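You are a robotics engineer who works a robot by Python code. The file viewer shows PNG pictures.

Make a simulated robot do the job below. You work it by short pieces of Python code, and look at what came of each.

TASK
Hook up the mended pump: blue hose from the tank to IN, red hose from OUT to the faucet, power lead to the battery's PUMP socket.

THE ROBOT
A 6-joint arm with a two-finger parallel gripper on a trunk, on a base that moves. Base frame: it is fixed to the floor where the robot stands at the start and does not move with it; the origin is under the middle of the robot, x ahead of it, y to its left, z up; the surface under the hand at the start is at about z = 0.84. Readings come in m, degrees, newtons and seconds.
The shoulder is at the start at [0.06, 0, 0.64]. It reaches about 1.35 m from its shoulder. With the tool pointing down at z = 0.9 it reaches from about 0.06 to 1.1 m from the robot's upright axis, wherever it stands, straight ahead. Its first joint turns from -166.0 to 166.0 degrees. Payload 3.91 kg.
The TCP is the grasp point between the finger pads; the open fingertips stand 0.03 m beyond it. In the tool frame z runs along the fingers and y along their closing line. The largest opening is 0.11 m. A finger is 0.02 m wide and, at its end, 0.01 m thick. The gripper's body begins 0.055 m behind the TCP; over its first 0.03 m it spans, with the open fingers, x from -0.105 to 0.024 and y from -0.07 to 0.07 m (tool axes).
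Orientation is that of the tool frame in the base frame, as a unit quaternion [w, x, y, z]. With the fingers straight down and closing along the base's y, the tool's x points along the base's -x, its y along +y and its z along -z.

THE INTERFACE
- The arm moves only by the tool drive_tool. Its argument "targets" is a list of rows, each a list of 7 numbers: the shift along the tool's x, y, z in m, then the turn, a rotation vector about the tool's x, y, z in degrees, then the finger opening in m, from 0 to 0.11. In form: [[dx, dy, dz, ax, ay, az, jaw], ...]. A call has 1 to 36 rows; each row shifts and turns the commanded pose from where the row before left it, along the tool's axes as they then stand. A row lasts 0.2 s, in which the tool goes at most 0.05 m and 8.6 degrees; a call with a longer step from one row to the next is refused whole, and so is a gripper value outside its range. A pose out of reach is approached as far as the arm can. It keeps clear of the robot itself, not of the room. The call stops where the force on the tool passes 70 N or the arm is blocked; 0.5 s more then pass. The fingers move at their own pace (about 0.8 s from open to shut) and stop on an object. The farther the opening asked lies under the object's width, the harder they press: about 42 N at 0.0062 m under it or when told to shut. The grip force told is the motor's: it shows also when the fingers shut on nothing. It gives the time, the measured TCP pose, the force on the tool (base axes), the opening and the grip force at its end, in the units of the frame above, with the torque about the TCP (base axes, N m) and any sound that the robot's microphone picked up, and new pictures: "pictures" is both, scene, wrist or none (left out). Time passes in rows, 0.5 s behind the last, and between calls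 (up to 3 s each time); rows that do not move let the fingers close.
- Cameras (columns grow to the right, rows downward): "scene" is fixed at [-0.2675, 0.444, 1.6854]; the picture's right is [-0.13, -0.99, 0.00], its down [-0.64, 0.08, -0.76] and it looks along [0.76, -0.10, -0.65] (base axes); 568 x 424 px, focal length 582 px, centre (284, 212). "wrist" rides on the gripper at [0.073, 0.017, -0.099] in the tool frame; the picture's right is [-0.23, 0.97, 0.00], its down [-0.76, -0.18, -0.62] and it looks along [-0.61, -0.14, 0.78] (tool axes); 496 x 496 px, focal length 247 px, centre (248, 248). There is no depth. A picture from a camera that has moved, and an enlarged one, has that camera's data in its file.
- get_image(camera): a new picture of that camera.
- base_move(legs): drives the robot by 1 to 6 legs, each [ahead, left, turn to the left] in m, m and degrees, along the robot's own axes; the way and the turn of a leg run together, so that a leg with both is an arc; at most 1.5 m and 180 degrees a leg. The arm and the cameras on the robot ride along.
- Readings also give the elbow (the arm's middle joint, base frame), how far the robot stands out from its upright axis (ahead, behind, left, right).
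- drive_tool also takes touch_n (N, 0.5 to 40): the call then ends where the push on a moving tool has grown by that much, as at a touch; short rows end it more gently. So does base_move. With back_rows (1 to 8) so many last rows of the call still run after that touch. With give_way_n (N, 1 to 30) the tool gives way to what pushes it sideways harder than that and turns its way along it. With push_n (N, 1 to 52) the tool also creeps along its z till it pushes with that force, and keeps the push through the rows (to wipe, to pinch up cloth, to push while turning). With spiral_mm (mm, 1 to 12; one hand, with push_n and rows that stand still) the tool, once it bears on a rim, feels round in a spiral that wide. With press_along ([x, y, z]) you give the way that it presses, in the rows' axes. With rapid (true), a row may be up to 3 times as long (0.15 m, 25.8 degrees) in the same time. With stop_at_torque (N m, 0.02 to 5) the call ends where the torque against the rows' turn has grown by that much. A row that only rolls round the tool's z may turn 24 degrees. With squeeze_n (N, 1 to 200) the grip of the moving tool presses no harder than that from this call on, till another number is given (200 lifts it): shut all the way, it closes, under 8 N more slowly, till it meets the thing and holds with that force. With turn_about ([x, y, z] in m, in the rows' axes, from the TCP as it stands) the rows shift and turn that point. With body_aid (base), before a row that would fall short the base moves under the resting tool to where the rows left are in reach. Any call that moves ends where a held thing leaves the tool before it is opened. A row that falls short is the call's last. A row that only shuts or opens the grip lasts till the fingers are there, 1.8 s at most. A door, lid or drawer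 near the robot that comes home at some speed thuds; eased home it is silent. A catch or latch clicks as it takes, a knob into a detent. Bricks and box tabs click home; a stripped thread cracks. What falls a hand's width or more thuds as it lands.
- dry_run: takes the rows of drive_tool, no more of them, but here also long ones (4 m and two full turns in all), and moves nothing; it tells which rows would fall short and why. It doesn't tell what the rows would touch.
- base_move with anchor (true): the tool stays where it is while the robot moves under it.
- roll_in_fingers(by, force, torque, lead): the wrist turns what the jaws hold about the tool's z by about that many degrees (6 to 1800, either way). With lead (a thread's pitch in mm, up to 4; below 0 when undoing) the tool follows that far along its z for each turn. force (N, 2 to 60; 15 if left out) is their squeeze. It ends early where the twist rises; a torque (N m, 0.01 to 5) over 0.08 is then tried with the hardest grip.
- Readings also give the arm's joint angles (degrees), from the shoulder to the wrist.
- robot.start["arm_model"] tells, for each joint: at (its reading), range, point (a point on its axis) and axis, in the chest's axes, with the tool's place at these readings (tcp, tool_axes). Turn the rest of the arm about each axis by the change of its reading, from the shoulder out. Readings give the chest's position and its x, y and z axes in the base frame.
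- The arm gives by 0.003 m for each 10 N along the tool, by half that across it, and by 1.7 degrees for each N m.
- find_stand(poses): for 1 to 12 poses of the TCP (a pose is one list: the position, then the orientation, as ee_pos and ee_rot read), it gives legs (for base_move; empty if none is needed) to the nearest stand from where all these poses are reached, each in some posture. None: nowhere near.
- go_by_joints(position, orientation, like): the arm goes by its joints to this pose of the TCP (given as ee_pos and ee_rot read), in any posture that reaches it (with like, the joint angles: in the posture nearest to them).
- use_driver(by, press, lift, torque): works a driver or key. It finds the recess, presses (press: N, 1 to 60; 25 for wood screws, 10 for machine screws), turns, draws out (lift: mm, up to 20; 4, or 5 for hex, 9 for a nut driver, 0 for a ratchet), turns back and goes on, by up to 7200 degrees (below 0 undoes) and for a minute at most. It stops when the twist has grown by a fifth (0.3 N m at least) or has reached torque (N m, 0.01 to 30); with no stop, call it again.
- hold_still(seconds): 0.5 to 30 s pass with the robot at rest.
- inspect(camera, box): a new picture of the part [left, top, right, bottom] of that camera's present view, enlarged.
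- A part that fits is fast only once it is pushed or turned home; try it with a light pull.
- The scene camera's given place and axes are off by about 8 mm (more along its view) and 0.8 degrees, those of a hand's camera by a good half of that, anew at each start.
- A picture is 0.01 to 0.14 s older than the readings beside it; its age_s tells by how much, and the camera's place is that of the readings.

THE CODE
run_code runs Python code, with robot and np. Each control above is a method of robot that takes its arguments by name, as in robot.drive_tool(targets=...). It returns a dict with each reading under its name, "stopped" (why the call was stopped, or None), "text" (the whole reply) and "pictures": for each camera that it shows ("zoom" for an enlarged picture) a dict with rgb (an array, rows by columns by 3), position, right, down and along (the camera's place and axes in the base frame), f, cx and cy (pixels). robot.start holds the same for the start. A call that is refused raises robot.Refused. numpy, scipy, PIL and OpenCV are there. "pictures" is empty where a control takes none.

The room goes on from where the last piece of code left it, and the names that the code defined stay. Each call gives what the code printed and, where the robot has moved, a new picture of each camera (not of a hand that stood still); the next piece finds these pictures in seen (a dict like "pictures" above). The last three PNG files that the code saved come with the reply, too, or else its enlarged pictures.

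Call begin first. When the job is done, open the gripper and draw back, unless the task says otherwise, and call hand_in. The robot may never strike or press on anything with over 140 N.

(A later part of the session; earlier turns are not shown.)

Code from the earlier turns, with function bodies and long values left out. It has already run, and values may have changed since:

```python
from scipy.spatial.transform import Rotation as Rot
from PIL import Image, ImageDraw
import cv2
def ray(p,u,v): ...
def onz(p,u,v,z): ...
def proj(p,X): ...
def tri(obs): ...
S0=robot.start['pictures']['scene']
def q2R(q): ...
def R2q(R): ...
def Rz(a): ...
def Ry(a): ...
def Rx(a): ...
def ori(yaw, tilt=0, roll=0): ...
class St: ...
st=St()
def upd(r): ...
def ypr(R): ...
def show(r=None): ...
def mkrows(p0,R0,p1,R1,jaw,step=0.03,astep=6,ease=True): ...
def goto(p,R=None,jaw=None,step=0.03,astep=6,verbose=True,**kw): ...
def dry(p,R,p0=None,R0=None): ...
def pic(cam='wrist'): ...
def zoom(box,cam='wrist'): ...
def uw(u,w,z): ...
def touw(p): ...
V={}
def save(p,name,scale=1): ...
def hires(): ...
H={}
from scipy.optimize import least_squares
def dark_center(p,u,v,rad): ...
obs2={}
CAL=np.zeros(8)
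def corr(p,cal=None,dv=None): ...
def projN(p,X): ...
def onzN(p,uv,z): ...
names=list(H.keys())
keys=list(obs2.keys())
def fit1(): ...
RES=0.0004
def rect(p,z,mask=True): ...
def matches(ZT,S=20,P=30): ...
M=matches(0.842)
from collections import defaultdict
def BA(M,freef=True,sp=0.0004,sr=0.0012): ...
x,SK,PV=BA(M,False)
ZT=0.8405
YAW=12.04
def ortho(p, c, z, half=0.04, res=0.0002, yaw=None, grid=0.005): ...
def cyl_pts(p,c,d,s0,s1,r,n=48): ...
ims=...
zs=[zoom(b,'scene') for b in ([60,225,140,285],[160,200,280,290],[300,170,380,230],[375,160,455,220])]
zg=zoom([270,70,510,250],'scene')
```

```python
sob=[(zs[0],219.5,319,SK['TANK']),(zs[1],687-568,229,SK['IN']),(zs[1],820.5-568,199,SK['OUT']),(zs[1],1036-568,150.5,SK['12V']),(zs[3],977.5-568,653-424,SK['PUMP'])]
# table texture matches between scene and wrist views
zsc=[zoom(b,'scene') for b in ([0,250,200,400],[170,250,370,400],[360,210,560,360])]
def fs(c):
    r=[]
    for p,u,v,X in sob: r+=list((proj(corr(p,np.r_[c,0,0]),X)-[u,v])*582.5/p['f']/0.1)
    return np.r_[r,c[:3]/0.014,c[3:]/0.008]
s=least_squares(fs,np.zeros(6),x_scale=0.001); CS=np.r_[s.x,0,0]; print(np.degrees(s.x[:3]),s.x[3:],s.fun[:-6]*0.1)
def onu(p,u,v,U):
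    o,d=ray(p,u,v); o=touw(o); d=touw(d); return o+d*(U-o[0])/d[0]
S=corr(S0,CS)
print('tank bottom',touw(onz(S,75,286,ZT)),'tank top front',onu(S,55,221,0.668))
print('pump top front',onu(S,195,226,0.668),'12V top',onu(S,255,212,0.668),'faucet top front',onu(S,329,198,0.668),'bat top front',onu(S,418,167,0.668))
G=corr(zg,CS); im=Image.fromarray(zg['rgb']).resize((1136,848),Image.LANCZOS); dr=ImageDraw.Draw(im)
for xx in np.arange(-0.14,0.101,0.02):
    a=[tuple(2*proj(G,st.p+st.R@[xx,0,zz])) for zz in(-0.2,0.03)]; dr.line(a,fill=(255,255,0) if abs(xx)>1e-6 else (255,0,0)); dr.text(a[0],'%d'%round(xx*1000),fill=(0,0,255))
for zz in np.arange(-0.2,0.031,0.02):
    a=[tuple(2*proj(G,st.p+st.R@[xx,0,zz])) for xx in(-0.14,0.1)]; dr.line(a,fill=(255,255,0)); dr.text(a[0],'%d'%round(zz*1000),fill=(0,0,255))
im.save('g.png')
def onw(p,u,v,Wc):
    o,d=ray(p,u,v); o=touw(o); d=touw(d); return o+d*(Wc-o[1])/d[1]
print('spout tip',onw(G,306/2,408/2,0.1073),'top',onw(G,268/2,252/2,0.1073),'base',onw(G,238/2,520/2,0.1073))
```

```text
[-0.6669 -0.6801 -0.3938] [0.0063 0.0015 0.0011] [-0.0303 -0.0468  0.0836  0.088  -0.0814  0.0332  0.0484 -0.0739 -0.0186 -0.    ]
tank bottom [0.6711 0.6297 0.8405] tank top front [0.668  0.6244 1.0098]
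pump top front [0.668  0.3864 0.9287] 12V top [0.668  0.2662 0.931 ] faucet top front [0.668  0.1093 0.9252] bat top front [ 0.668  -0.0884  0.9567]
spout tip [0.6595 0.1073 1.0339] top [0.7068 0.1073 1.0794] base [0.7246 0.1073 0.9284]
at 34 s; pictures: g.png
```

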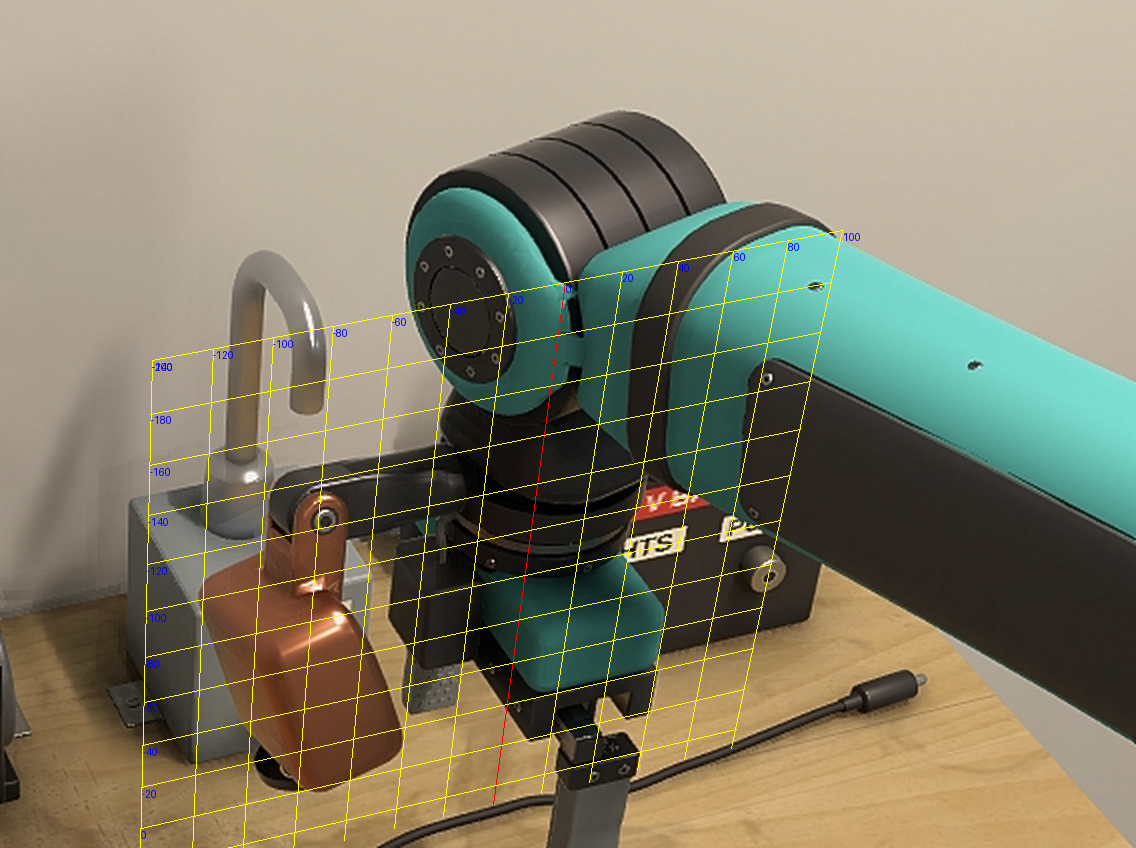

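```python
# camera in tool frame
Cs=[];Ps=[]
for n in names:
    p=H[n]; C=np.array([p['right'],p['down'],p['along']]).T; Cs.append(p['R'].T@C); Ps.append(p['R'].T@(p['position']-p['tcp']))
CT=Rot.from_matrix(np.array(Cs)).mean().as_matrix(); PT=np.mean(Ps,0); print(CT,PT,np.std(Ps,0))
def intool(p):
    q=dict(p); q.update(position=PT,right=CT[:,0],down=CT[:,1],along=CT[:,2]); return corr(q)
def toolpose(p):
    C=np.array([p['right'],p['down'],p['along']]).T; U,_,Vt=np.linalg.svd(C@CT.T); R=U@Vt
    return p['position']-R@PT,R
T=intool(H['e'])
def onax(p,u,v,ax,val):
    o,d=ray(p,u,v); return o+d*(val-o[ax])/d[ax]
for uv in[(1043,548),(1043,641),(1176,868)]: print('R finger',onax(T,*uv,1,0.055))
for uv in[(471,669),(512,740),(417,975),(315,988)]: print('L finger',onax(T,*uv,1,-0.055))
Tw=intool(V['c'])
for uv in[(452,282),(52,347),(12,405),(496,366)]: print('body x=.02',onax(Tw,*uv,0,0.02),'x=.024',onax(Tw,*uv,0,0.024))
for nm,n,tip,back,z in [('blueL','i',(1018,494),(870,524),0.8495),('blueL','h',(1458,228),(1245,348),0.8495),('blueR','e',(926,522),(1078,488),0.8495),('blueR','f',(505,601),(632,596),0.8495),('redL','l',(562,219),(582,398),0.8495),('redR','n',(306,168),(532,197),0.8495),('blkL','j',(654,517),(545,505),0.847),('blkR','n',(450,629),(558,631),0.847)]:
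    a=touw(onz(PV[n],*tip,z));b=touw(onz(PV[n],*back,z)); d=a-b
    print(nm,'tip',a,'back',b,'len',round(np.linalg.norm(d),4),'dir',round(np.degrees(np.arctan2(d[1],d[0])),1))
# whole table map
def tablemap(ps,z=0.845,res=0.001):
    u_=np.arange(0.80,0.30,-res); w_=np.arange(0.85,-0.30,-res); A,B=np.meshgrid(u_,w_,indexing='ij')
    X=np.stack([A.ravel(),B.ravel(),np.full(A.size,z)],-1)@Rz(YAW).T; uv,a=projN(ps,X)
    im=cv2.remap(ps['rgb'],(uv[:,0]-0.5).reshape(A.shape).astype(np.float32),(uv[:,1]-0.5).reshape(A.shape).astype(np.float32),cv2.INTER_CUBIC)
    im=Image.fromarray(im); dr=ImageDraw.Draw(im)
    for u in np.arange(0.3,0.81,0.1): dr.line([(0,(0.8-u)/res),(im.width,(0.8-u)/res)],fill=(0,255,255)); dr.text((2,(0.8-u)/res),'%.1f'%u,fill=(0,0,255))
    for w in np.arange(-0.3,0.81,0.1): dr.line([((0.85-w)/res,0),((0.85-w)/res,im.height)],fill=(0,255,255)); dr.text(((0.85-w)/res+2,2),'%.1f'%w,fill=(0,0,255))
    return im
tablemap(S).save('map.png')
```

```text
[[-0.2275 -0.7612 -0.6073]
 [ 0.9738 -0.1775 -0.1423]
 [ 0.0005 -0.6238  0.7816]] [ 0.0731  0.0165 -0.0983] [0.0012 0.001  0.0006]
R finger [0.0115 0.055  0.0262]
R finger [-0.0073  0.055   0.0255]
R finger [-0.0074  0.055  -0.0316]
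L finger [ 0.0106 -0.055   0.027 ]
L finger [-0.0084 -0.055   0.0276]
L finger [-0.0089 -0.055  -0.0305]
L finger [ 0.0078 -0.055  -0.0435]
body x=.02 [ 0.02    0.057  -0.0538] x=.024 [ 0.024   0.0542 -0.057 ]
body x=.02 [ 0.02   -0.0583 -0.0574] x=.024 [ 0.024  -0.0528 -0.0602]
body x=.02 [ 0.02   -0.0586 -0.0734] x=.024 [ 0.024  -0.0531 -0.0752]
body x=.02 [ 0.02    0.0526 -0.0745] x=.024 [ 0.024   0.0501 -0.0762]
blueL tip [0.5957 0.6461 0.8495] back [0.5941 0.6012 0.8495] len 0.045 dir 87.9
blueL tip [0.5948 0.6468 0.8495] back [0.5969 0.6011 0.8495] len 0.0458 dir 92.6
blueR tip [0.5948 0.1595 0.8495] back [0.595  0.206  0.8495] len 0.0465 dir -90.3
blueR tip [0.5953 0.1589 0.8495] back [0.5952 0.2044 0.8495] len 0.0455 dir -89.8
redL tip [0.4562 0.3254 0.8495] back [0.4578 0.2793 0.8495] len 0.0461 dir 92.0
redR tip [ 0.4749 -0.2016  0.8495] back [ 0.4727 -0.1559  0.8495] len 0.0458 dir -87.2
blkL tip [0.5424 0.4769 0.847 ] back [0.5463 0.4395 0.847 ] len 0.0376 dir 96.0
blkR tip [ 0.6089 -0.1913  0.847 ] back [ 0.6051 -0.1539  0.847 ] len 0.0375 dir -84.3
at 34 s; pictures: map.png
```

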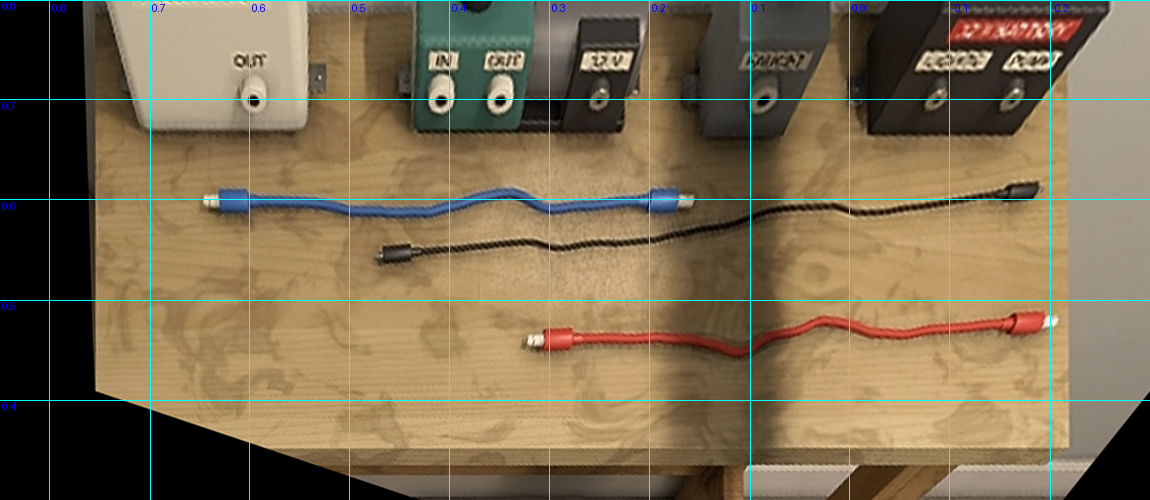

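```python
for i in range(2):
    p=pic(); print(toolpose(p)[0],ypr(toolpose(p)[1]))
    r=robot.hold_still(seconds=0.5); print(r['ee_pos'],r['ee_rot'])
for i in range(4):
    s_=1 if i%2==0 else -1
    r=upd(robot.drive_tool(targets=[[0.01*s_,0,0,0,0,0,0.04]]*2+[[0,0,0,0,0,0,0.04]]*2)); p=pic()
    print(r['ee_pos'],toolpose(p)[0],ypr(st.R),ypr(toolpose(p)[1]),r['width'])
st.jaw=0.04
goto(uw(0.48,0.20,1.0),ori(YAW,0))
zg=zoom([240,120,420,290],'scene'); save(zg,'g.png',1.5)
```

```text
[0.449  0.1973 1.0012] [101.7613   0.2039   0.1014]
[0.4502, 0.1995, 1.0014] [0.0, 0.776, -0.631, -0.001]
[0.449  0.199  1.0003] [101.7391   0.1885   0.04  ]
[0.4502, 0.1994, 1.0013] [0.0, 0.776, -0.631, -0.001]
[0.4523, 0.1795, 1.001] [0.4531 0.1787 1.0007] [101.7687   0.3556   0.2891] [101.7909   0.2783   0.2407] 0.0403
[0.4504, 0.1993, 1.0003] [0.4495 0.1971 1.0012] [101.768    0.1055   0.2335] [101.7853   0.1067   0.19  ] 0.0403
[0.4527, 0.1786, 1.0013] [0.453  0.1782 1.002 ] [101.7683   0.2667   0.2168] [101.7076   0.0528   0.2307] 0.0403
[0.4489, 0.1992, 1.0019] [0.4488 0.1982 0.9999] [101.768    0.1055   0.2335] [101.7644   0.0365   0.2041] 0.0403
t 42.7 p [0.4267, 0.2968, 0.9983] yaw/tilt/roll [11.9  0.1 -0. ] F [-0.6, 0.1, -0.1] T [-0.01, 0.03, -0.01] w 0.0403 gf 0.1 stop None
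    ["joints allow a turn about the tool's z of: [140.0, -200.0]"]
at 43 s; pictures: scene, wrist, g.png
```

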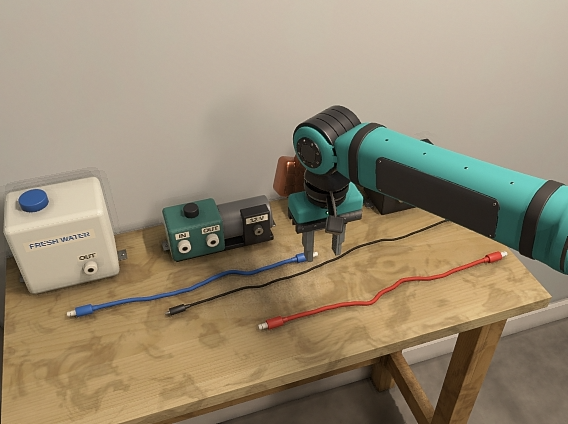

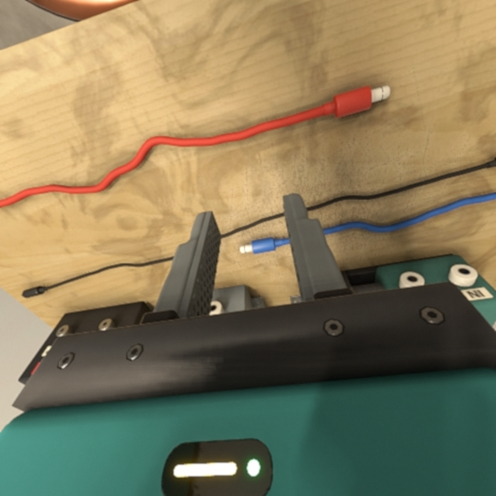

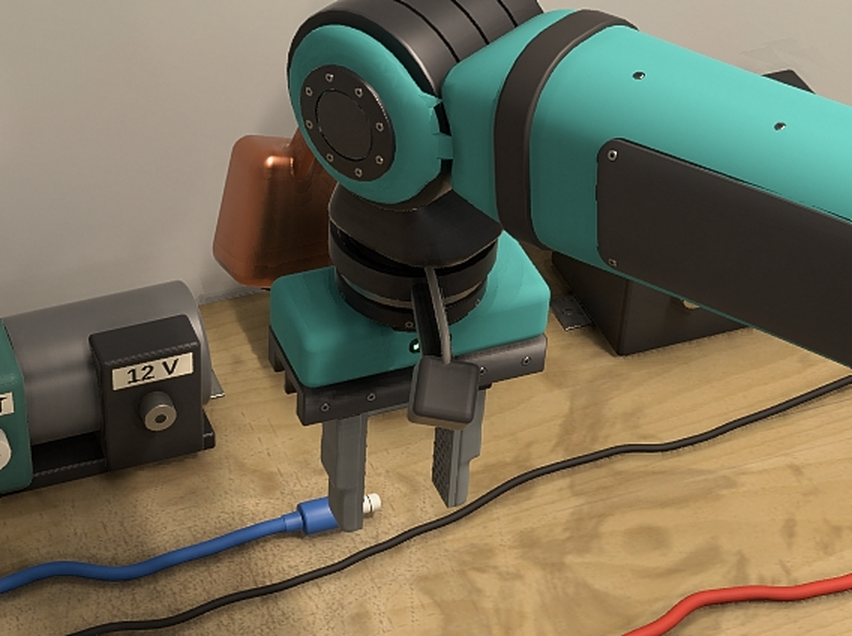

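```python
st.cp=(st.p+toolpose(seen['wrist'])[0]+uw(0.48,0.20,1.0))/3; st.cR=st.R.copy()
def blend(pm,Rm,K):
    st.cp=st.cp+K*(pm-st.cp); st.cR=st.cR@Rot.from_rotvec(K*Rot.from_matrix(st.cR.T@Rm).as_rotvec()).as_matrix()
def show(r=None):
    r=r or st.last
    e=ypr(q2R(r['ee_rot'])); e[0]-=YAW
    print('t',r['t'],'uw',touw(r['ee_pos']),'ytr',np.round(e,1),'Fuw',np.round(touw(r['ft_force']),1),'T',np.round(touw(r['wrist_torque']),2),'w',r['width'],'gf',r['gripper_force'],'stop',r['stopped'])
    ex=[l for l in r['text'].split('\n') if l.split(':')[0] not in ('t','ee_pos','ee_rot','ft_force','wrist_torque','width','gripper_force','elbow','robot x, y, heading','stands out','chest position','chest axes','joint angles',"joints allow a turn about the tool's z of")]
    if ex: print('   ',ex)
def drive(rows,K=0.25,verbose=True,**kw):
    r=upd(robot.drive_tool(targets=rows,**kw)); st.jaw=rows[-1][6]
    for w in rows:
        st.cp=st.cp+st.cR@np.array(w[:3]); st.cR=st.cR@Rot.from_rotvec(np.radians(w[3:6])).as_matrix()
    if r['stopped'] or 'push_n' in kw or 'give_way_n' in kw or np.linalg.norm(st.cp-st.p)>0.005: blend(st.p,st.R,1.0)
    elif np.linalg.norm(r['ft_force'])<3: blend(st.p,st.R,K)
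    if verbose: show(r)
    return r
def goto(p,R=None,jaw=None,step=0.02,astep=5,verbose=True,hold=0,K=0.25,**kw):
    if R is None: R=st.cR
    if jaw is None: jaw=st.jaw
    rows=mkrows(st.cp,st.cR,p,R,jaw,step,astep)+[[0,0,0,0,0,0,jaw]]*hold
    for i in range(0,len(rows),36):
        r=drive(rows[i:i+36],K=K,verbose=False,**kw)
        if r['stopped']: break
    if verbose: show(r)
    return r
def O(yaw,tilt=0,roll=0): return ori(YAW+yaw,tilt,roll)
def duw(a,b,c): return uw(a,b,c)
def grasp_pose(cuw,yaw,tilt,clear=0.001,back=0.0):
    # returns TCP so that plug centre is mid-chord of the pad, lowest pad corner 'clear' over the table
    t=np.radians(tilt); R=O(yaw,tilt); c=uw(*cuw); d=Rz(YAW+yaw)@[1,0,0]
    h=c[2]-ZT-clear
    corner_f=0.03*np.sin(t)-0.01*np.cos(t); corner_h=0.03*np.cos(t)+0.01*np.sin(t)
    lo=-h*np.tan(t); hi=min(h/np.tan(t) if t>0 else 9,0.02/np.cos(t)-h*np.tan(t))
    mid=corner_f+(lo+hi)/2
    p=c-d*(mid+back); p[2]=ZT+clear+corner_h
    return p,R
def campose(p):
    # camera of picture p, placed by the tracked pose
    q=dict(p); C=st.cR@CT; q.update(position=st.cp+st.cR@PT,right=C[:,0],down=C[:,1],along=C[:,2]); return corr(q)
gp,gR=grasp_pose([0.5448,0.4534,0.847],96,15); print(touw(gp))
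goto(uw(0.52,0.42,0.98),O(96,15),jaw=0.035,step=0.03,astep=6)
goto(gp+[0,0,0.035],gR)
z=zoom([185,140,325,280]); save(z,'z.png',1.5)
Image.fromarray(ortho(campose(z),uw(0.5448,0.4534,0),0.847,yaw=YAW+96,half=0.03,res=0.0001)).save('o.png')
```

```text
[0.5455 0.4465 0.8731]
t 47.3 uw [0.5187 0.4186 0.9807] ytr [96.5 15.3 -0. ] Fuw [-0.   0.4  0.1] T [0.   0.   0.01] w 0.0351 gf 0.2 stop None
t 49.0 uw [0.5455 0.4452 0.9074] ytr [96.5 15.3 -0. ] Fuw [ 0.9  0.6 -0.8] T [0.   0.01 0.  ] w 0.0351 gf 0.0 stop None
at 49 s; pictures: scene, wrist, z.png, o.png
```

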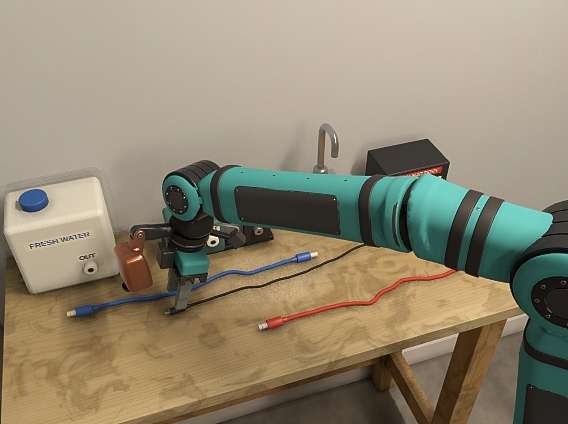

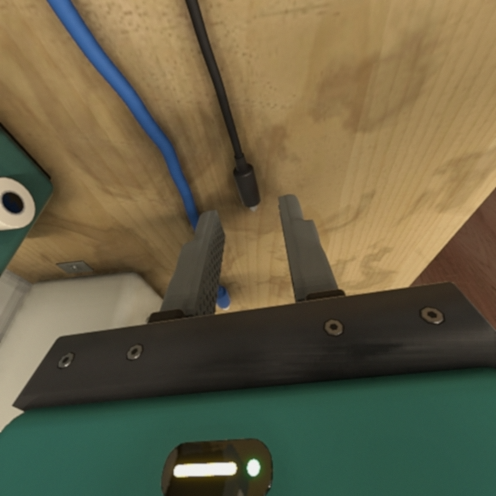

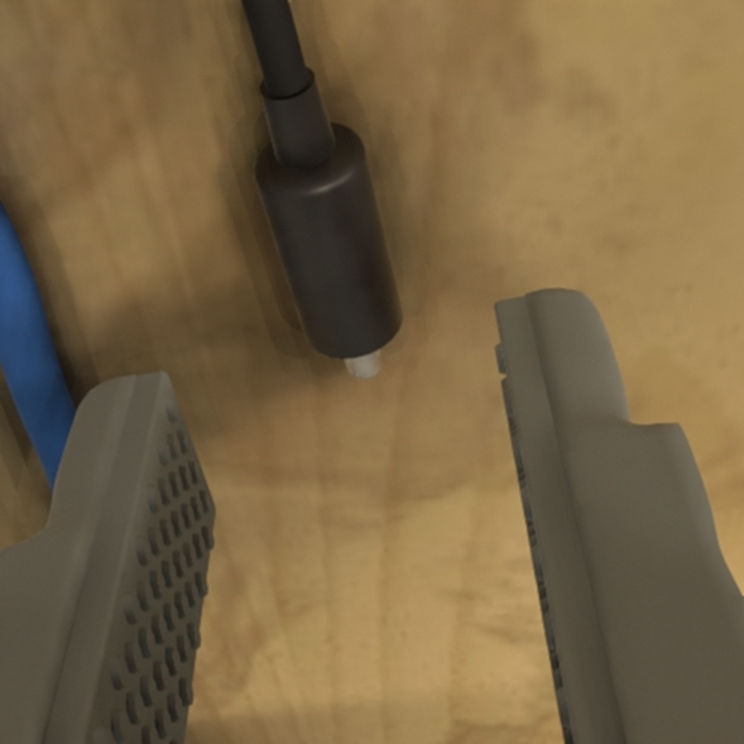

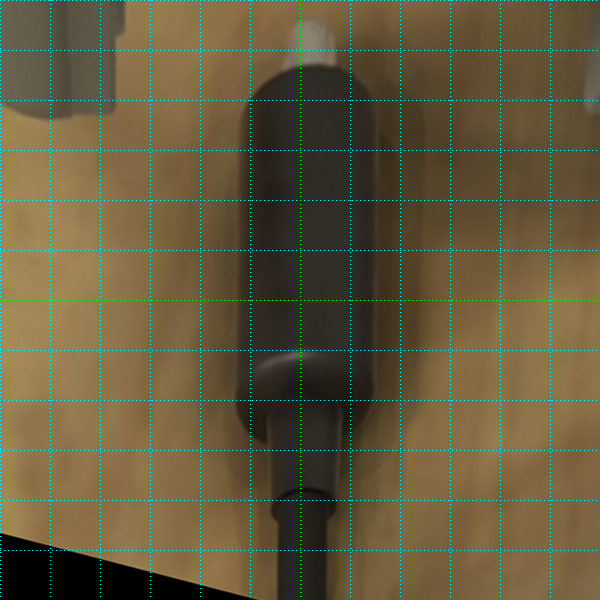

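```python
h=hires(); print(touw(corr(h)['position']),touw(campose(h)['position']),touw(st.cp),ypr(st.cR),ypr(toolpose(h)[1]))
us=np.arange(0.36,0.76,RES); ws=np.arange(-0.25,0.80,RES)
REF={n:rect(PV[n],ZT) for n in names}
REFOK={n:cv2.erode(REF[n][2],np.ones((61,61),np.uint8),borderValue=0) for n in names}
def locmatch(p,S=25,P=30,stride=25):
    im,hp,m=rect(p,ZT); ok=cv2.erode(m,np.ones((2*P+1,2*P+1),np.uint8),borderValue=0); out=[]
    for b in names:
        both=ok&REFOK[b]
        for i in range(P+S,len(us)-P-S-1,stride):
            for j in range(P+S,len(ws)-P-S-1,stride):
                if not both[i,j]: continue
                t=hp[i-P:i+P+1,j-P:j+P+1]; w=REF[b][1][i-P-S:i+P+S+1,j-P-S:j+P+S+1]
                c=cv2.matchTemplate(w,t,cv2.TM_CCOEFF_NORMED); k=np.unravel_index(c.argmax(),c.shape)
                if c[k]<0.65 or min(k)<3 or max(k)>2*S-3: continue
                y,x=k
                Hh=np.array([[c[y+1,x]+c[y-1,x]-2*c[y,x],(c[y+1,x+1]+c[y-1,x-1]-c[y+1,x-1]-c[y-1,x+1])/4],[0,c[y,x+1]+c[y,x-1]-2*c[y,x]]]);Hh[1,0]=Hh[0,1]
                if np.linalg.eigvalsh(-Hh).min()<0.012: continue
                d=-np.linalg.solve(Hh,[(c[y+1,x]-c[y-1,x])/2,(c[y,x+1]-c[y,x-1])/2])
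                out.append(np.r_[proj(p,uw(us[i],ws[j],ZT)),uw(us[i]+(y-S+d[0])*RES,ws[j]+(x-S+d[1])*RES,ZT)])
    return np.array(out)
def shifted(p,dv):
    q=dict(p); Rr=Rot.from_rotvec(dv[:3]).as_matrix()
    q.update(position=p['position']+dv[3:],right=Rr@p['right'],down=Rr@p['down'],along=Rr@p['along']); return q
def localize(p,pts=(),verbose=True):
    m=locmatch(p)
    def f(dv):
        q=shifted(p,dv); r=[dv[:3]/0.003,dv[3:]/0.003]
        if len(m):
            e=((onzN(q,m[:,:2],ZT)-m[:,2:])[:,:2]/0.0003).ravel(); r.append(np.sign(e)*np.sqrt(np.log1p(e**2)))
        for z_,u,v,X in pts:
            qq=dict(q);qq.update(f=z_['f'],cx=z_['cx'],cy=z_['cy']); r.append((proj(qq,X)-[u,v])*742/z_['f']/0.3)
        return np.concatenate(r)
    s=least_squares(f,np.zeros(6),x_scale=0.001)
    if verbose: print('loc n',len(m),'drot',np.round(np.degrees(s.x[:3]),2),'dpos uw mm',np.round(touw(s.x[3:])*1000,2),'med',np.round(np.median(np.abs(s.fun[6:]))*0.3,3))
    return shifted(p,s.x),s.x
q,dv=localize(campose(h))
Image.fromarray(np.hstack([ortho(q,uw(0.5448,0.4534,0),0.8475,yaw=YAW+96,half=0.03,res=0.00015),ortho(PV['j'],uw(0.5448,0.4534,0),0.8475,yaw=YAW+96,half=0.03,res=0.00015),ortho(PV['k'],uw(0.5448,0.4534,0),0.8475,yaw=YAW+96,half=0.03,res=0.00015)])).save('o.png')
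```

```text
[0.5378 0.3444 0.9806] [0.5381 0.3462 0.9823] [0.5455 0.4461 0.9079] [108.1661  15.076   -0.0071] [108.3989  15.0734  -0.072 ]
loc n 318 drot [ 0.1  -0.02  0.3 ] dpos uw mm [-0.22 -2.19 -0.63] med 0.031
at 49 s; pictures: o.png
```

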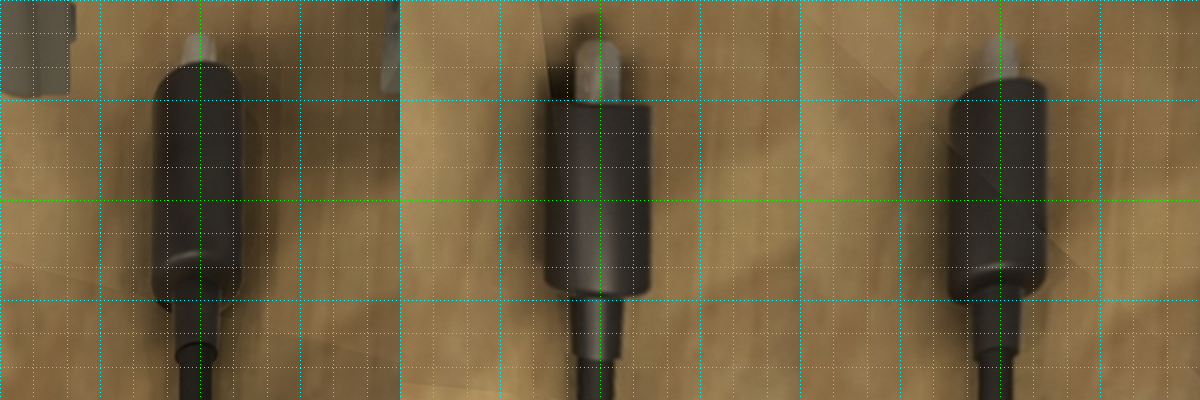

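```python
PT=np.array([0.0733,0.0168,-0.0987])
def camtool():
    return intool({'f':1})
def sync(pts=(),verbose=True):
    h=hires(); q,dv=localize(campose(h),pts,verbose)
    T_=camtool(); C=np.array([q['right'],q['down'],q['along']]).T; Ct=np.array([T_['right'],T_['down'],T_['along']]).T
    st.cR=C@Ct.T; st.cp=q['position']-st.cR@T_['position']; st.h=q
    return q
q=sync()
gp,gR=grasp_pose([0.5451,0.4534,0.8475],96,15)
goto(gp+[0,0,0.008],gR,K=0)
r=goto(gp+[0,0,-0.004],gR,step=0.001,touch_n=2.5)
q=sync(); print(touw(st.cp),touw(gp)); r=robot.hold_still(seconds=0.5); show(r)
```

```text
loc n 325 drot [ 0.1  -0.02  0.3 ] dpos uw mm [ 0.04 -1.86 -1.01] med 0.032
t 49.9 uw [0.5467 0.448  0.8832] ytr [95.9 15.1  0.1] Fuw [-0.8  0.4 -0.3] T [-0.   -0.02  0.02] w 0.0351 gf 0.1 stop None
t 53.3 uw [0.5466 0.4483 0.8721] ytr [95.9 15.1  0.1] Fuw [0.2 1.6 2.9] T [0.07 0.04 0.01] w 0.0348 gf 0.1 stop stopped in row 13: the force on the tool changed by as much as was asked; the commanded pose now lies on the row's line, as far along as the tool got
    ["stopped in row 13: the force on the tool changed by as much as was asked; the commanded pose now lies on the row's line, as far along as the tool got"]
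loc n 155 drot [-0.01  0.   -0.01] dpos uw mm [-0.88 -1.05 -0.53] med 0.035
[0.5458 0.4473 0.8715] [0.5458 0.4466 0.8731]
t 53.8 uw [0.5466 0.4483 0.8721] ytr [95.9 15.1  0.1] Fuw [0.8 0.3 2.2] T [ 0.06  0.02 -0.01] w 0.0348 gf 0.1 stop None
    ['mean force: [0.34, 0.43, 1.79]']
at 54 s; pictures: scene, wrist, 153_zoom.png, 154_zoom.png, 155_zoom.png
```

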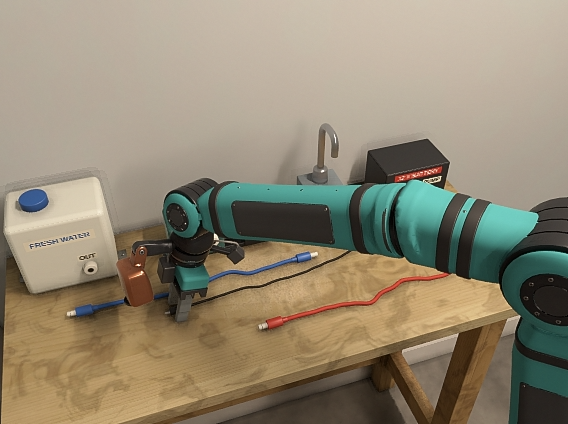

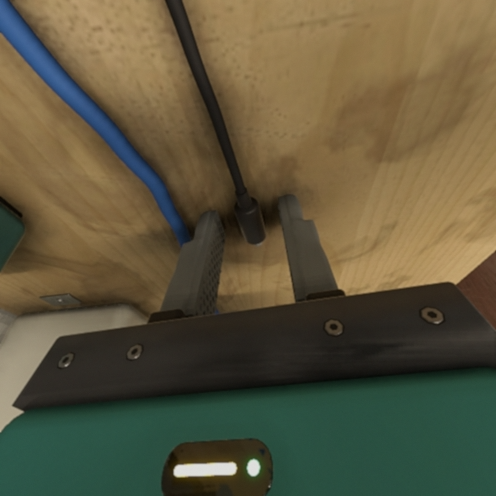

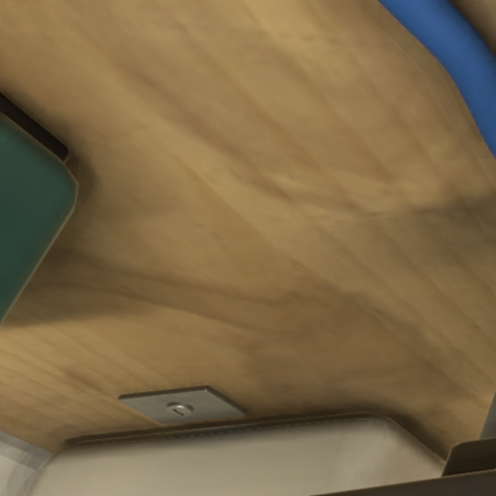

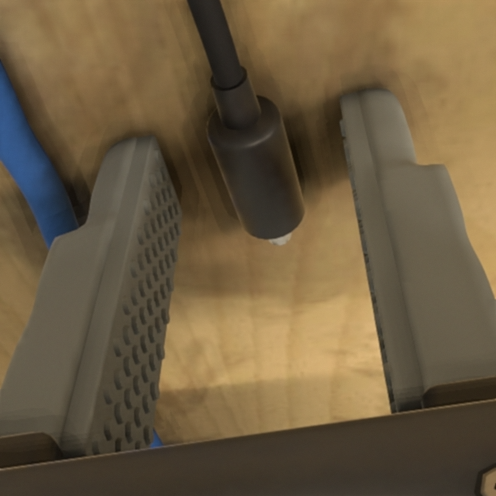

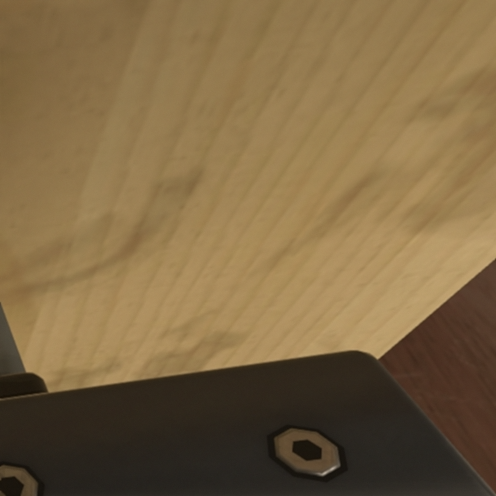

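```python
def jaw(w,**kw): return drive([[0,0,0,0,0,0,w]],K=0,**kw)
goto(st.cp+[0,0,0.0015],K=0)
jaw(0.0)
z=zoom([205,170,305,270]); save(z,'z.png')
goto(st.cp+[0,0,0.03],step=0.008)
goto(st.cp+uw(0,-0.02,0.06),step=0.015)
z2=zoom([205,170,305,270]); zs_=zoom([130,200,370,350],'scene')
Image.fromarray(np.hstack([z['rgb'],z2['rgb']])).save('z.png'); save(zs_,'s.png',1.5)
```

```text
t 54.1 uw [0.5466 0.4483 0.8721] ytr [95.9 15.1  0.1] Fuw [-0.4 -0.6 -0.6] T [-0.01 -0.01  0.02] w 0.035 gf 0.1 stop None
t 54.7 uw [0.546  0.4483 0.8721] ytr [95.9 14.7  0.2] Fuw [-0.4 -0.7  0.6] T [ 0.02 -0.04 -0.01] w 0.0121 gf 42.0 stop None
    ['mean force: [0.1, -0.28, 0.13]']
t 55.9 uw [0.5441 0.448  0.904 ] ytr [95.9 14.7  0.2] Fuw [-0.7  0.5  0.2] T [ 0.02 -0.01  0.01] w 0.0121 gf 42.0 stop None
t 57.4 uw [0.5452 0.4285 0.965 ] ytr [95.9 14.7  0.2] Fuw [-0.7  0.5 -0.2] T [-0.   -0.01 -0.01] w 0.0121 gf 42.0 stop None
at 57 s; pictures: scene, wrist, z.png, s.png
```

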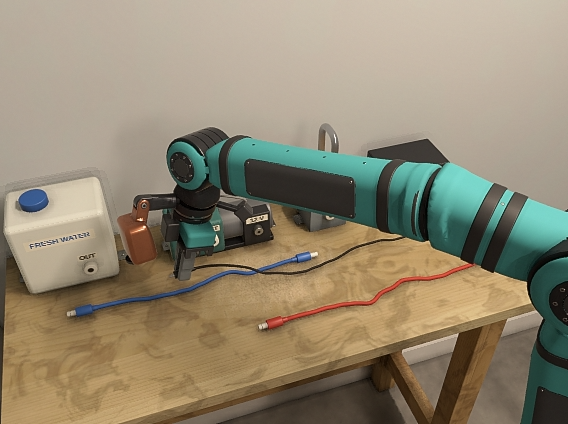

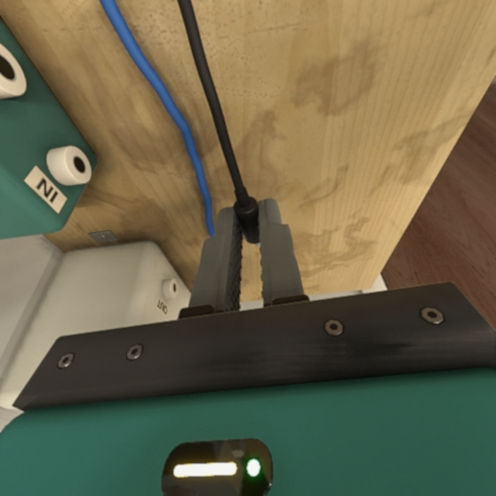

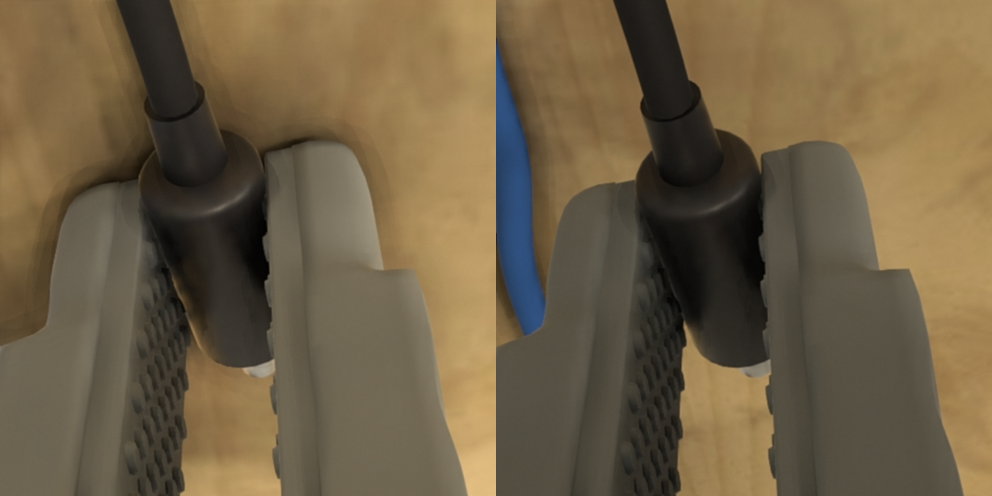

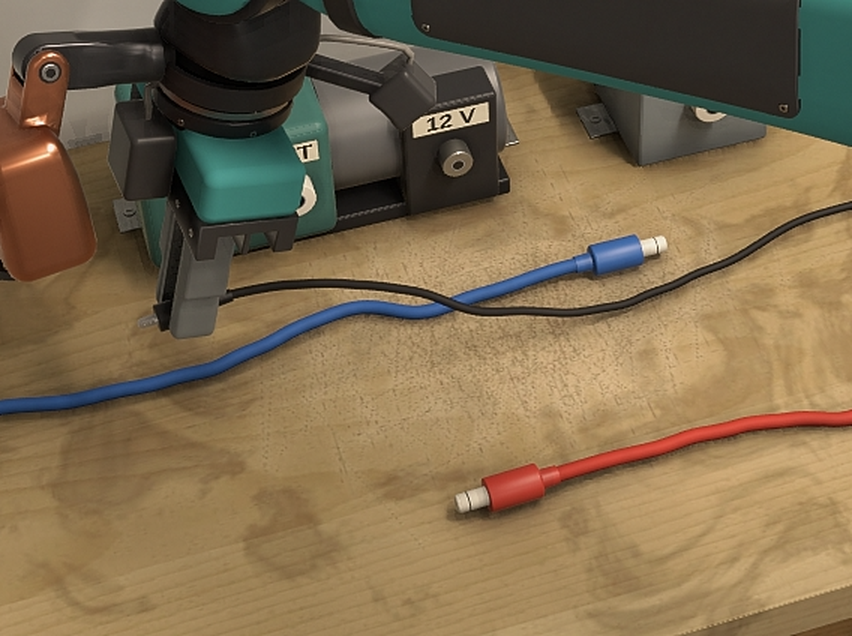

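```python
goto(uw(0.50,0.37,1.06),O(100,15),step=0.015)
goto(uw(0.36,0.36,1.05),O(105,15),step=0.015)
goto(uw(0.35,0.40,0.95),O(100,15),step=0.015)
```

```text
t 59.7 uw [0.5006 0.3713 1.0602] ytr [99.8 14.9  0.1] Fuw [-0.6  0.7 -0.6] T [0.   0.01 0.  ] w 0.0121 gf 42.0 stop None
t 62.2 uw [0.36   0.3606 1.0495] ytr [105.   14.7   0.1] Fuw [ 0.   0.2 -0.9] T [-0.01  0.01  0.04] w 0.0121 gf 42.6 stop None
t 64.3 uw [0.351  0.4015 0.9491] ytr [99.9 15.  -0.1] Fuw [ 0.  -0.3 -0.1] T [0.   0.   0.03] w 0.0121 gf 42.2 stop None
at 64 s; pictures: scene, wrist
```

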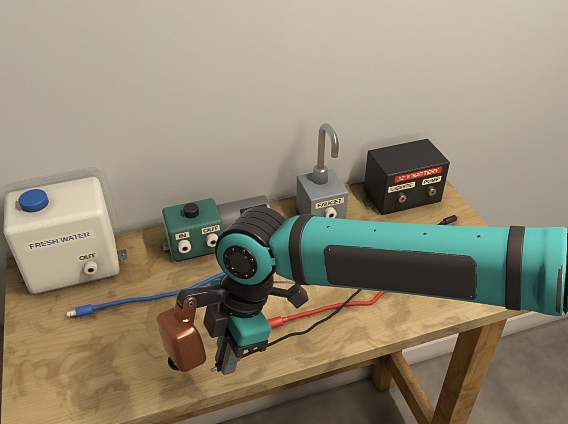

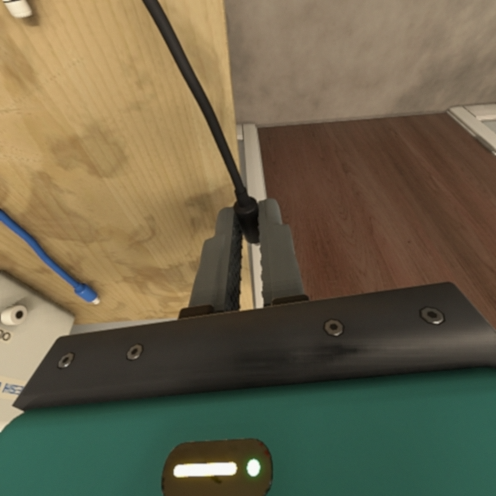

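```python
goto(uw(0.385,0.45,0.90),O(90,15),step=0.015)
goto(uw(0.40,0.485,0.882),O(88,15),step=0.012)
goto(uw(0.40,0.485,0.8725),step=0.002,touch_n=3)
jaw(0.035)
goto(st.cp+[0,0,0.10],step=0.02)
goto(uw(0.45,-0.15,1.05),O(0,10),step=0.035,astep=6)
zs_=pic('scene'); tablemap(corr(zs_,CS)).save('map.png')
```

```text
t 66.0 uw [0.3862 0.4522 0.8973] ytr [90.  14.9  0.1] Fuw [-0.4 -0.2 -0.8] T [-0.04  0.01  0.03] w 0.0121 gf 42.3 stop None
t 67.3 uw [0.3996 0.4852 0.8811] ytr [87.8 14.8 -0.1] Fuw [-0.   0.4  0.4] T [ 0.01 -0.01  0.  ] w 0.0121 gf 41.7 stop None
t 68.8 uw [0.3998 0.4841 0.874 ] ytr [87.8 15.  -0.3] Fuw [-0.1 -0.3 -0.9] T [ 0.01 -0.02  0.04] w 0.0121 gf 42.2 stop None
t 69.4 uw [0.4011 0.4834 0.8727] ytr [87.8 14.8 -0.1] Fuw [ 0.6  0.5 -0.7] T [-0.01 -0.03  0.01] w 0.0355 gf 0.1 stop None
    ['mean force: [-0.15, -0.18, -0.32]']
t 71.1 uw [0.3994 0.4857 0.975 ] ytr [87.8 14.8 -0.1] Fuw [-1.1 -0.6 -0.1] T [-0.01 -0.03  0.01] w 0.0355 gf 0.1 stop None
t 76.1 uw [ 0.4487 -0.1514  1.0472] ytr [-0.2 10.2  0.2] Fuw [ 0.5 -0.3  0.5] T [-0.01 -0.02  0.  ] w 0.0355 gf 0.0 stop None
at 76 s; pictures: scene, wrist, map.png
```

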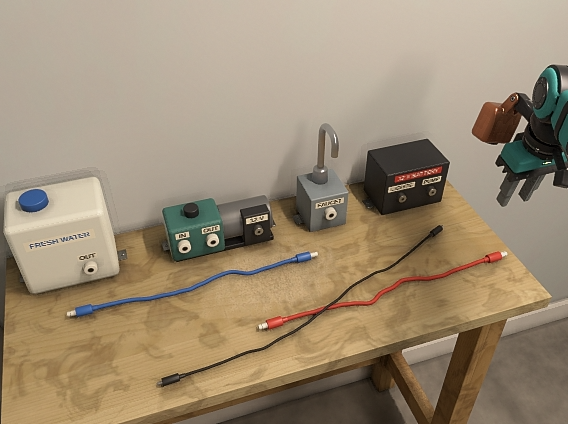

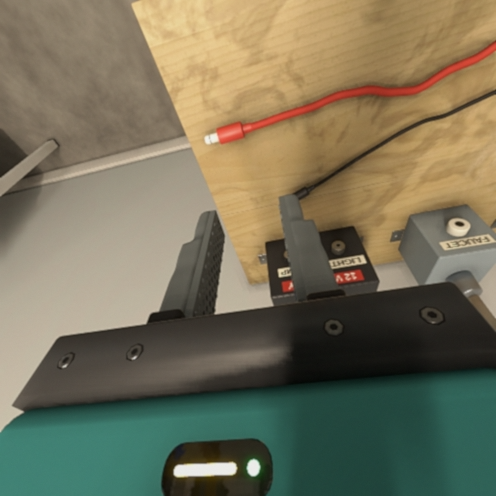

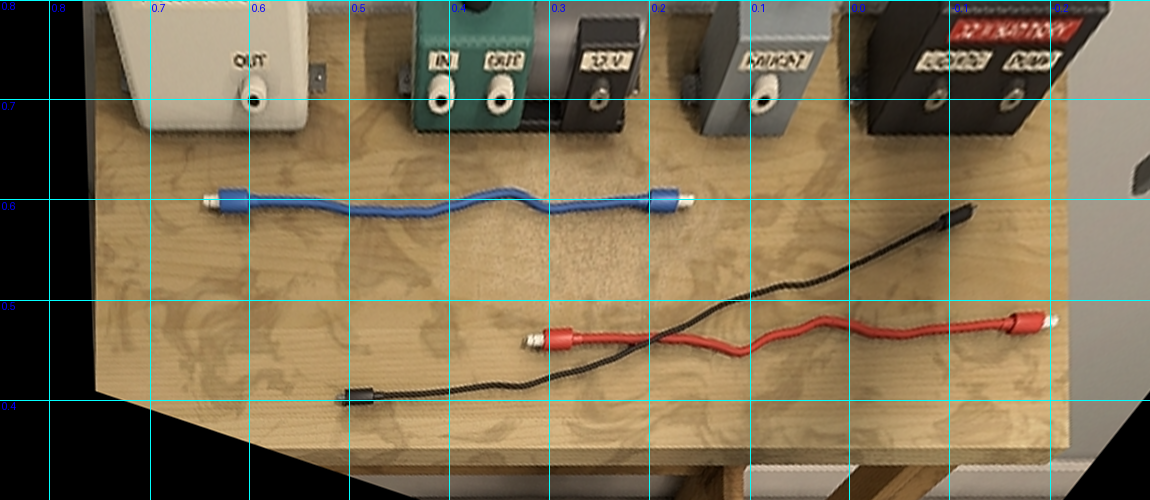

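```python
def hover(c,yaw,tilt,jw,hh=0.04):
    gp,gR=grasp_pose(c,yaw,tilt)
    goto(gp+[0,0,hh],gR,jaw=jw)
    q=sync()
    im=ortho(q,uw(*c),c[2],yaw=YAW+yaw,half=0.04,res=0.000125); Image.fromarray(im).save('o.png'); Image.fromarray(q['rgb']).resize((744,496)).save('h.png')
    st.og=(np.array(c),yaw); return q
def from_ortho(px,py,half=0.04,res=0.000125):
    c,yaw=st.og; return c+Rz(yaw)@np.array([half-py*res,half-px*res,0])
goto(uw(0.54,-0.09,1.02),O(-65,25),step=0.03,astep=6)
q=hover([0.578,-0.106,0.8475],-65,25,0.035,0.05)
```

```text
t 79.0 uw [ 0.5395 -0.0881  1.0193] ytr [-64.8  25.    0. ] Fuw [ 0.4  0.2 -0.5] T [-0.03  0.02  0.01] w 0.0355 gf 0.1 stop None
t 80.8 uw [ 0.5754 -0.0983  0.9221] ytr [-64.8  24.9  -0.1] Fuw [ 0.5  0.2 -0.2] T [-0.01  0.04  0.  ] w 0.0355 gf 0.1 stop None
loc n 197 drot [ 0.16 -0.02  0.23] dpos uw mm [-0.5   0.17 -0.25] med 0.047
at 81 s; pictures: scene, wrist, o.png, h.png
```

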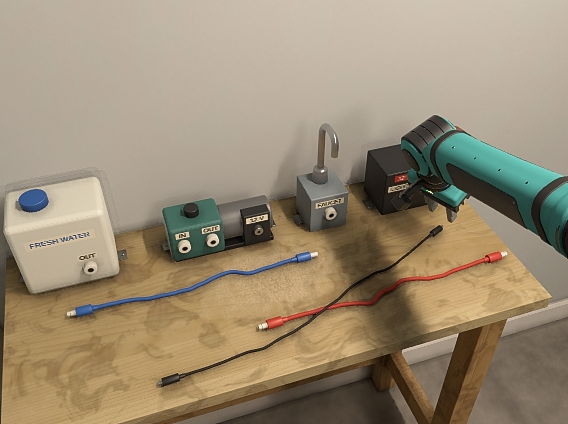

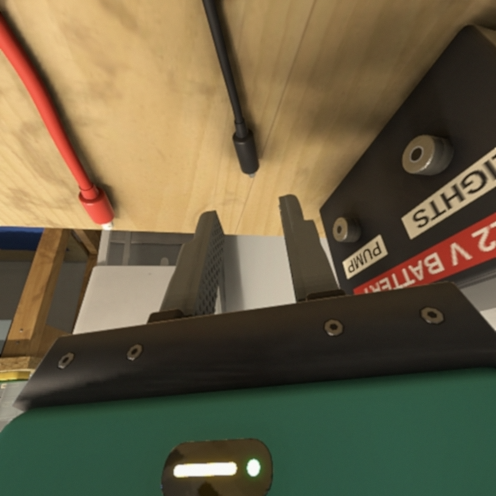

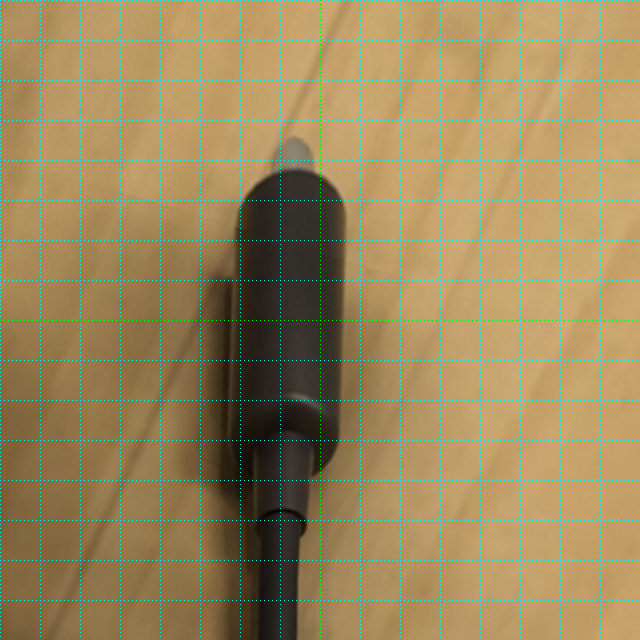

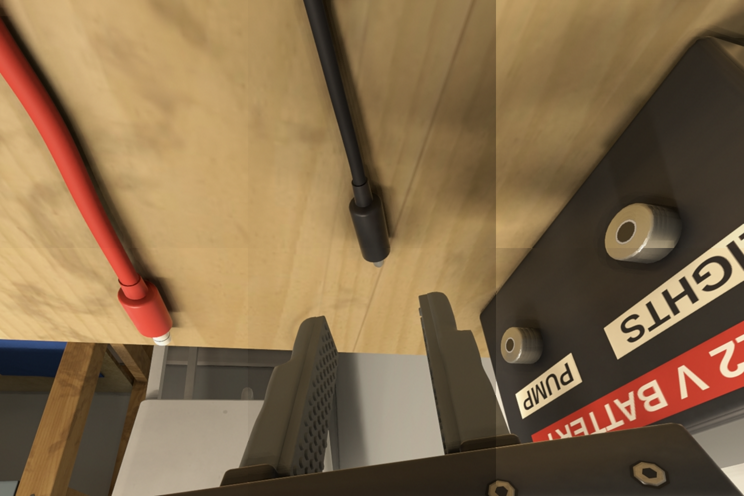

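```python
def pick(c,yaw,tilt,clear=0.0005,back=0.0):
    gp,gR=grasp_pose(c,yaw,tilt,clear,back)
    goto(gp+[0,0,0.02],gR,K=0,step=0.012)
    r=goto(gp+[0,0,0.005],gR,K=0,step=0.004,touch_n=4)
    if r['stopped']: return False
    sync()
    r=goto(gp,gR,K=0,step=0.0015,touch_n=4)
    if r['stopped']: return False
    return True
c=from_ortho(288,333); print(c)
if pick(c,-66.9,25):
    jaw(0.0)
    z=zoom([205,170,305,270]); save(z,'z.png')
    goto(st.cp+uw(-0.005,0,0.03),step=0.008)
    goto(uw(0.52,-0.05,1.06),O(-75,25),step=0.015)
    goto(uw(0.39,-0.07,1.06),O(-92,25),step=0.015)
```

```text
[ 0.5809 -0.1028  0.8475]
t 81.9 uw [ 0.5773 -0.0945  0.8922] ytr [-67.   24.8  -0.1] Fuw [-0.   0.4 -0.4] T [ 0.02 -0.02  0.01] w 0.0355 gf 0.0 stop None
t 83.1 uw [ 0.5771 -0.0944  0.8777] ytr [-67.   24.8  -0.1] Fuw [-0.4 -1.   0.2] T [0.02 0.01 0.  ] w 0.0355 gf 0.1 stop None
loc n 96 drot [0.13 0.01 0.06] dpos uw mm [-0.38 -0.62  0.97] med 0.064
t 84.3 uw [ 0.5785 -0.0941  0.8713] ytr [-67.   24.8  -0.1] Fuw [ 1.  -0.2  1.2] T [ 0.01 -0.07 -0.02] w 0.0352 gf 0.1 stop None
t 85.1 uw [ 0.5786 -0.0937  0.8712] ytr [-67.6  24.9  -0.1] Fuw [0.7 0.3 0.2] T [ 0.   -0.03  0.01] w 0.0123 gf 42.1 stop None
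    ['mean force: [0.4, 0.15, 0.62]']
t 86.4 uw [ 0.5728 -0.0924  0.9016] ytr [-67.6  24.9  -0.1] Fuw [-0.1  1.8 -0.4] T [-0.01  0.   -0.01] w 0.0123 gf 42.0 stop None
t 89.2 uw [ 0.5192 -0.0493  1.0589] ytr [-75.1  25.3  -0.1] Fuw [-0.7  0.8  0.2] T [-0.02  0.01 -0.02] w 0.0123 gf 41.8 stop None
t 91.5 uw [ 0.3887 -0.0702  1.059 ] ytr [-91.9  25.    0.2] Fuw [-0.  -0.1  0. ] T [-0.    0.03  0.02] w 0.0123 gf 42.2 stop None
at 92 s; pictures: scene, wrist, z.png
```

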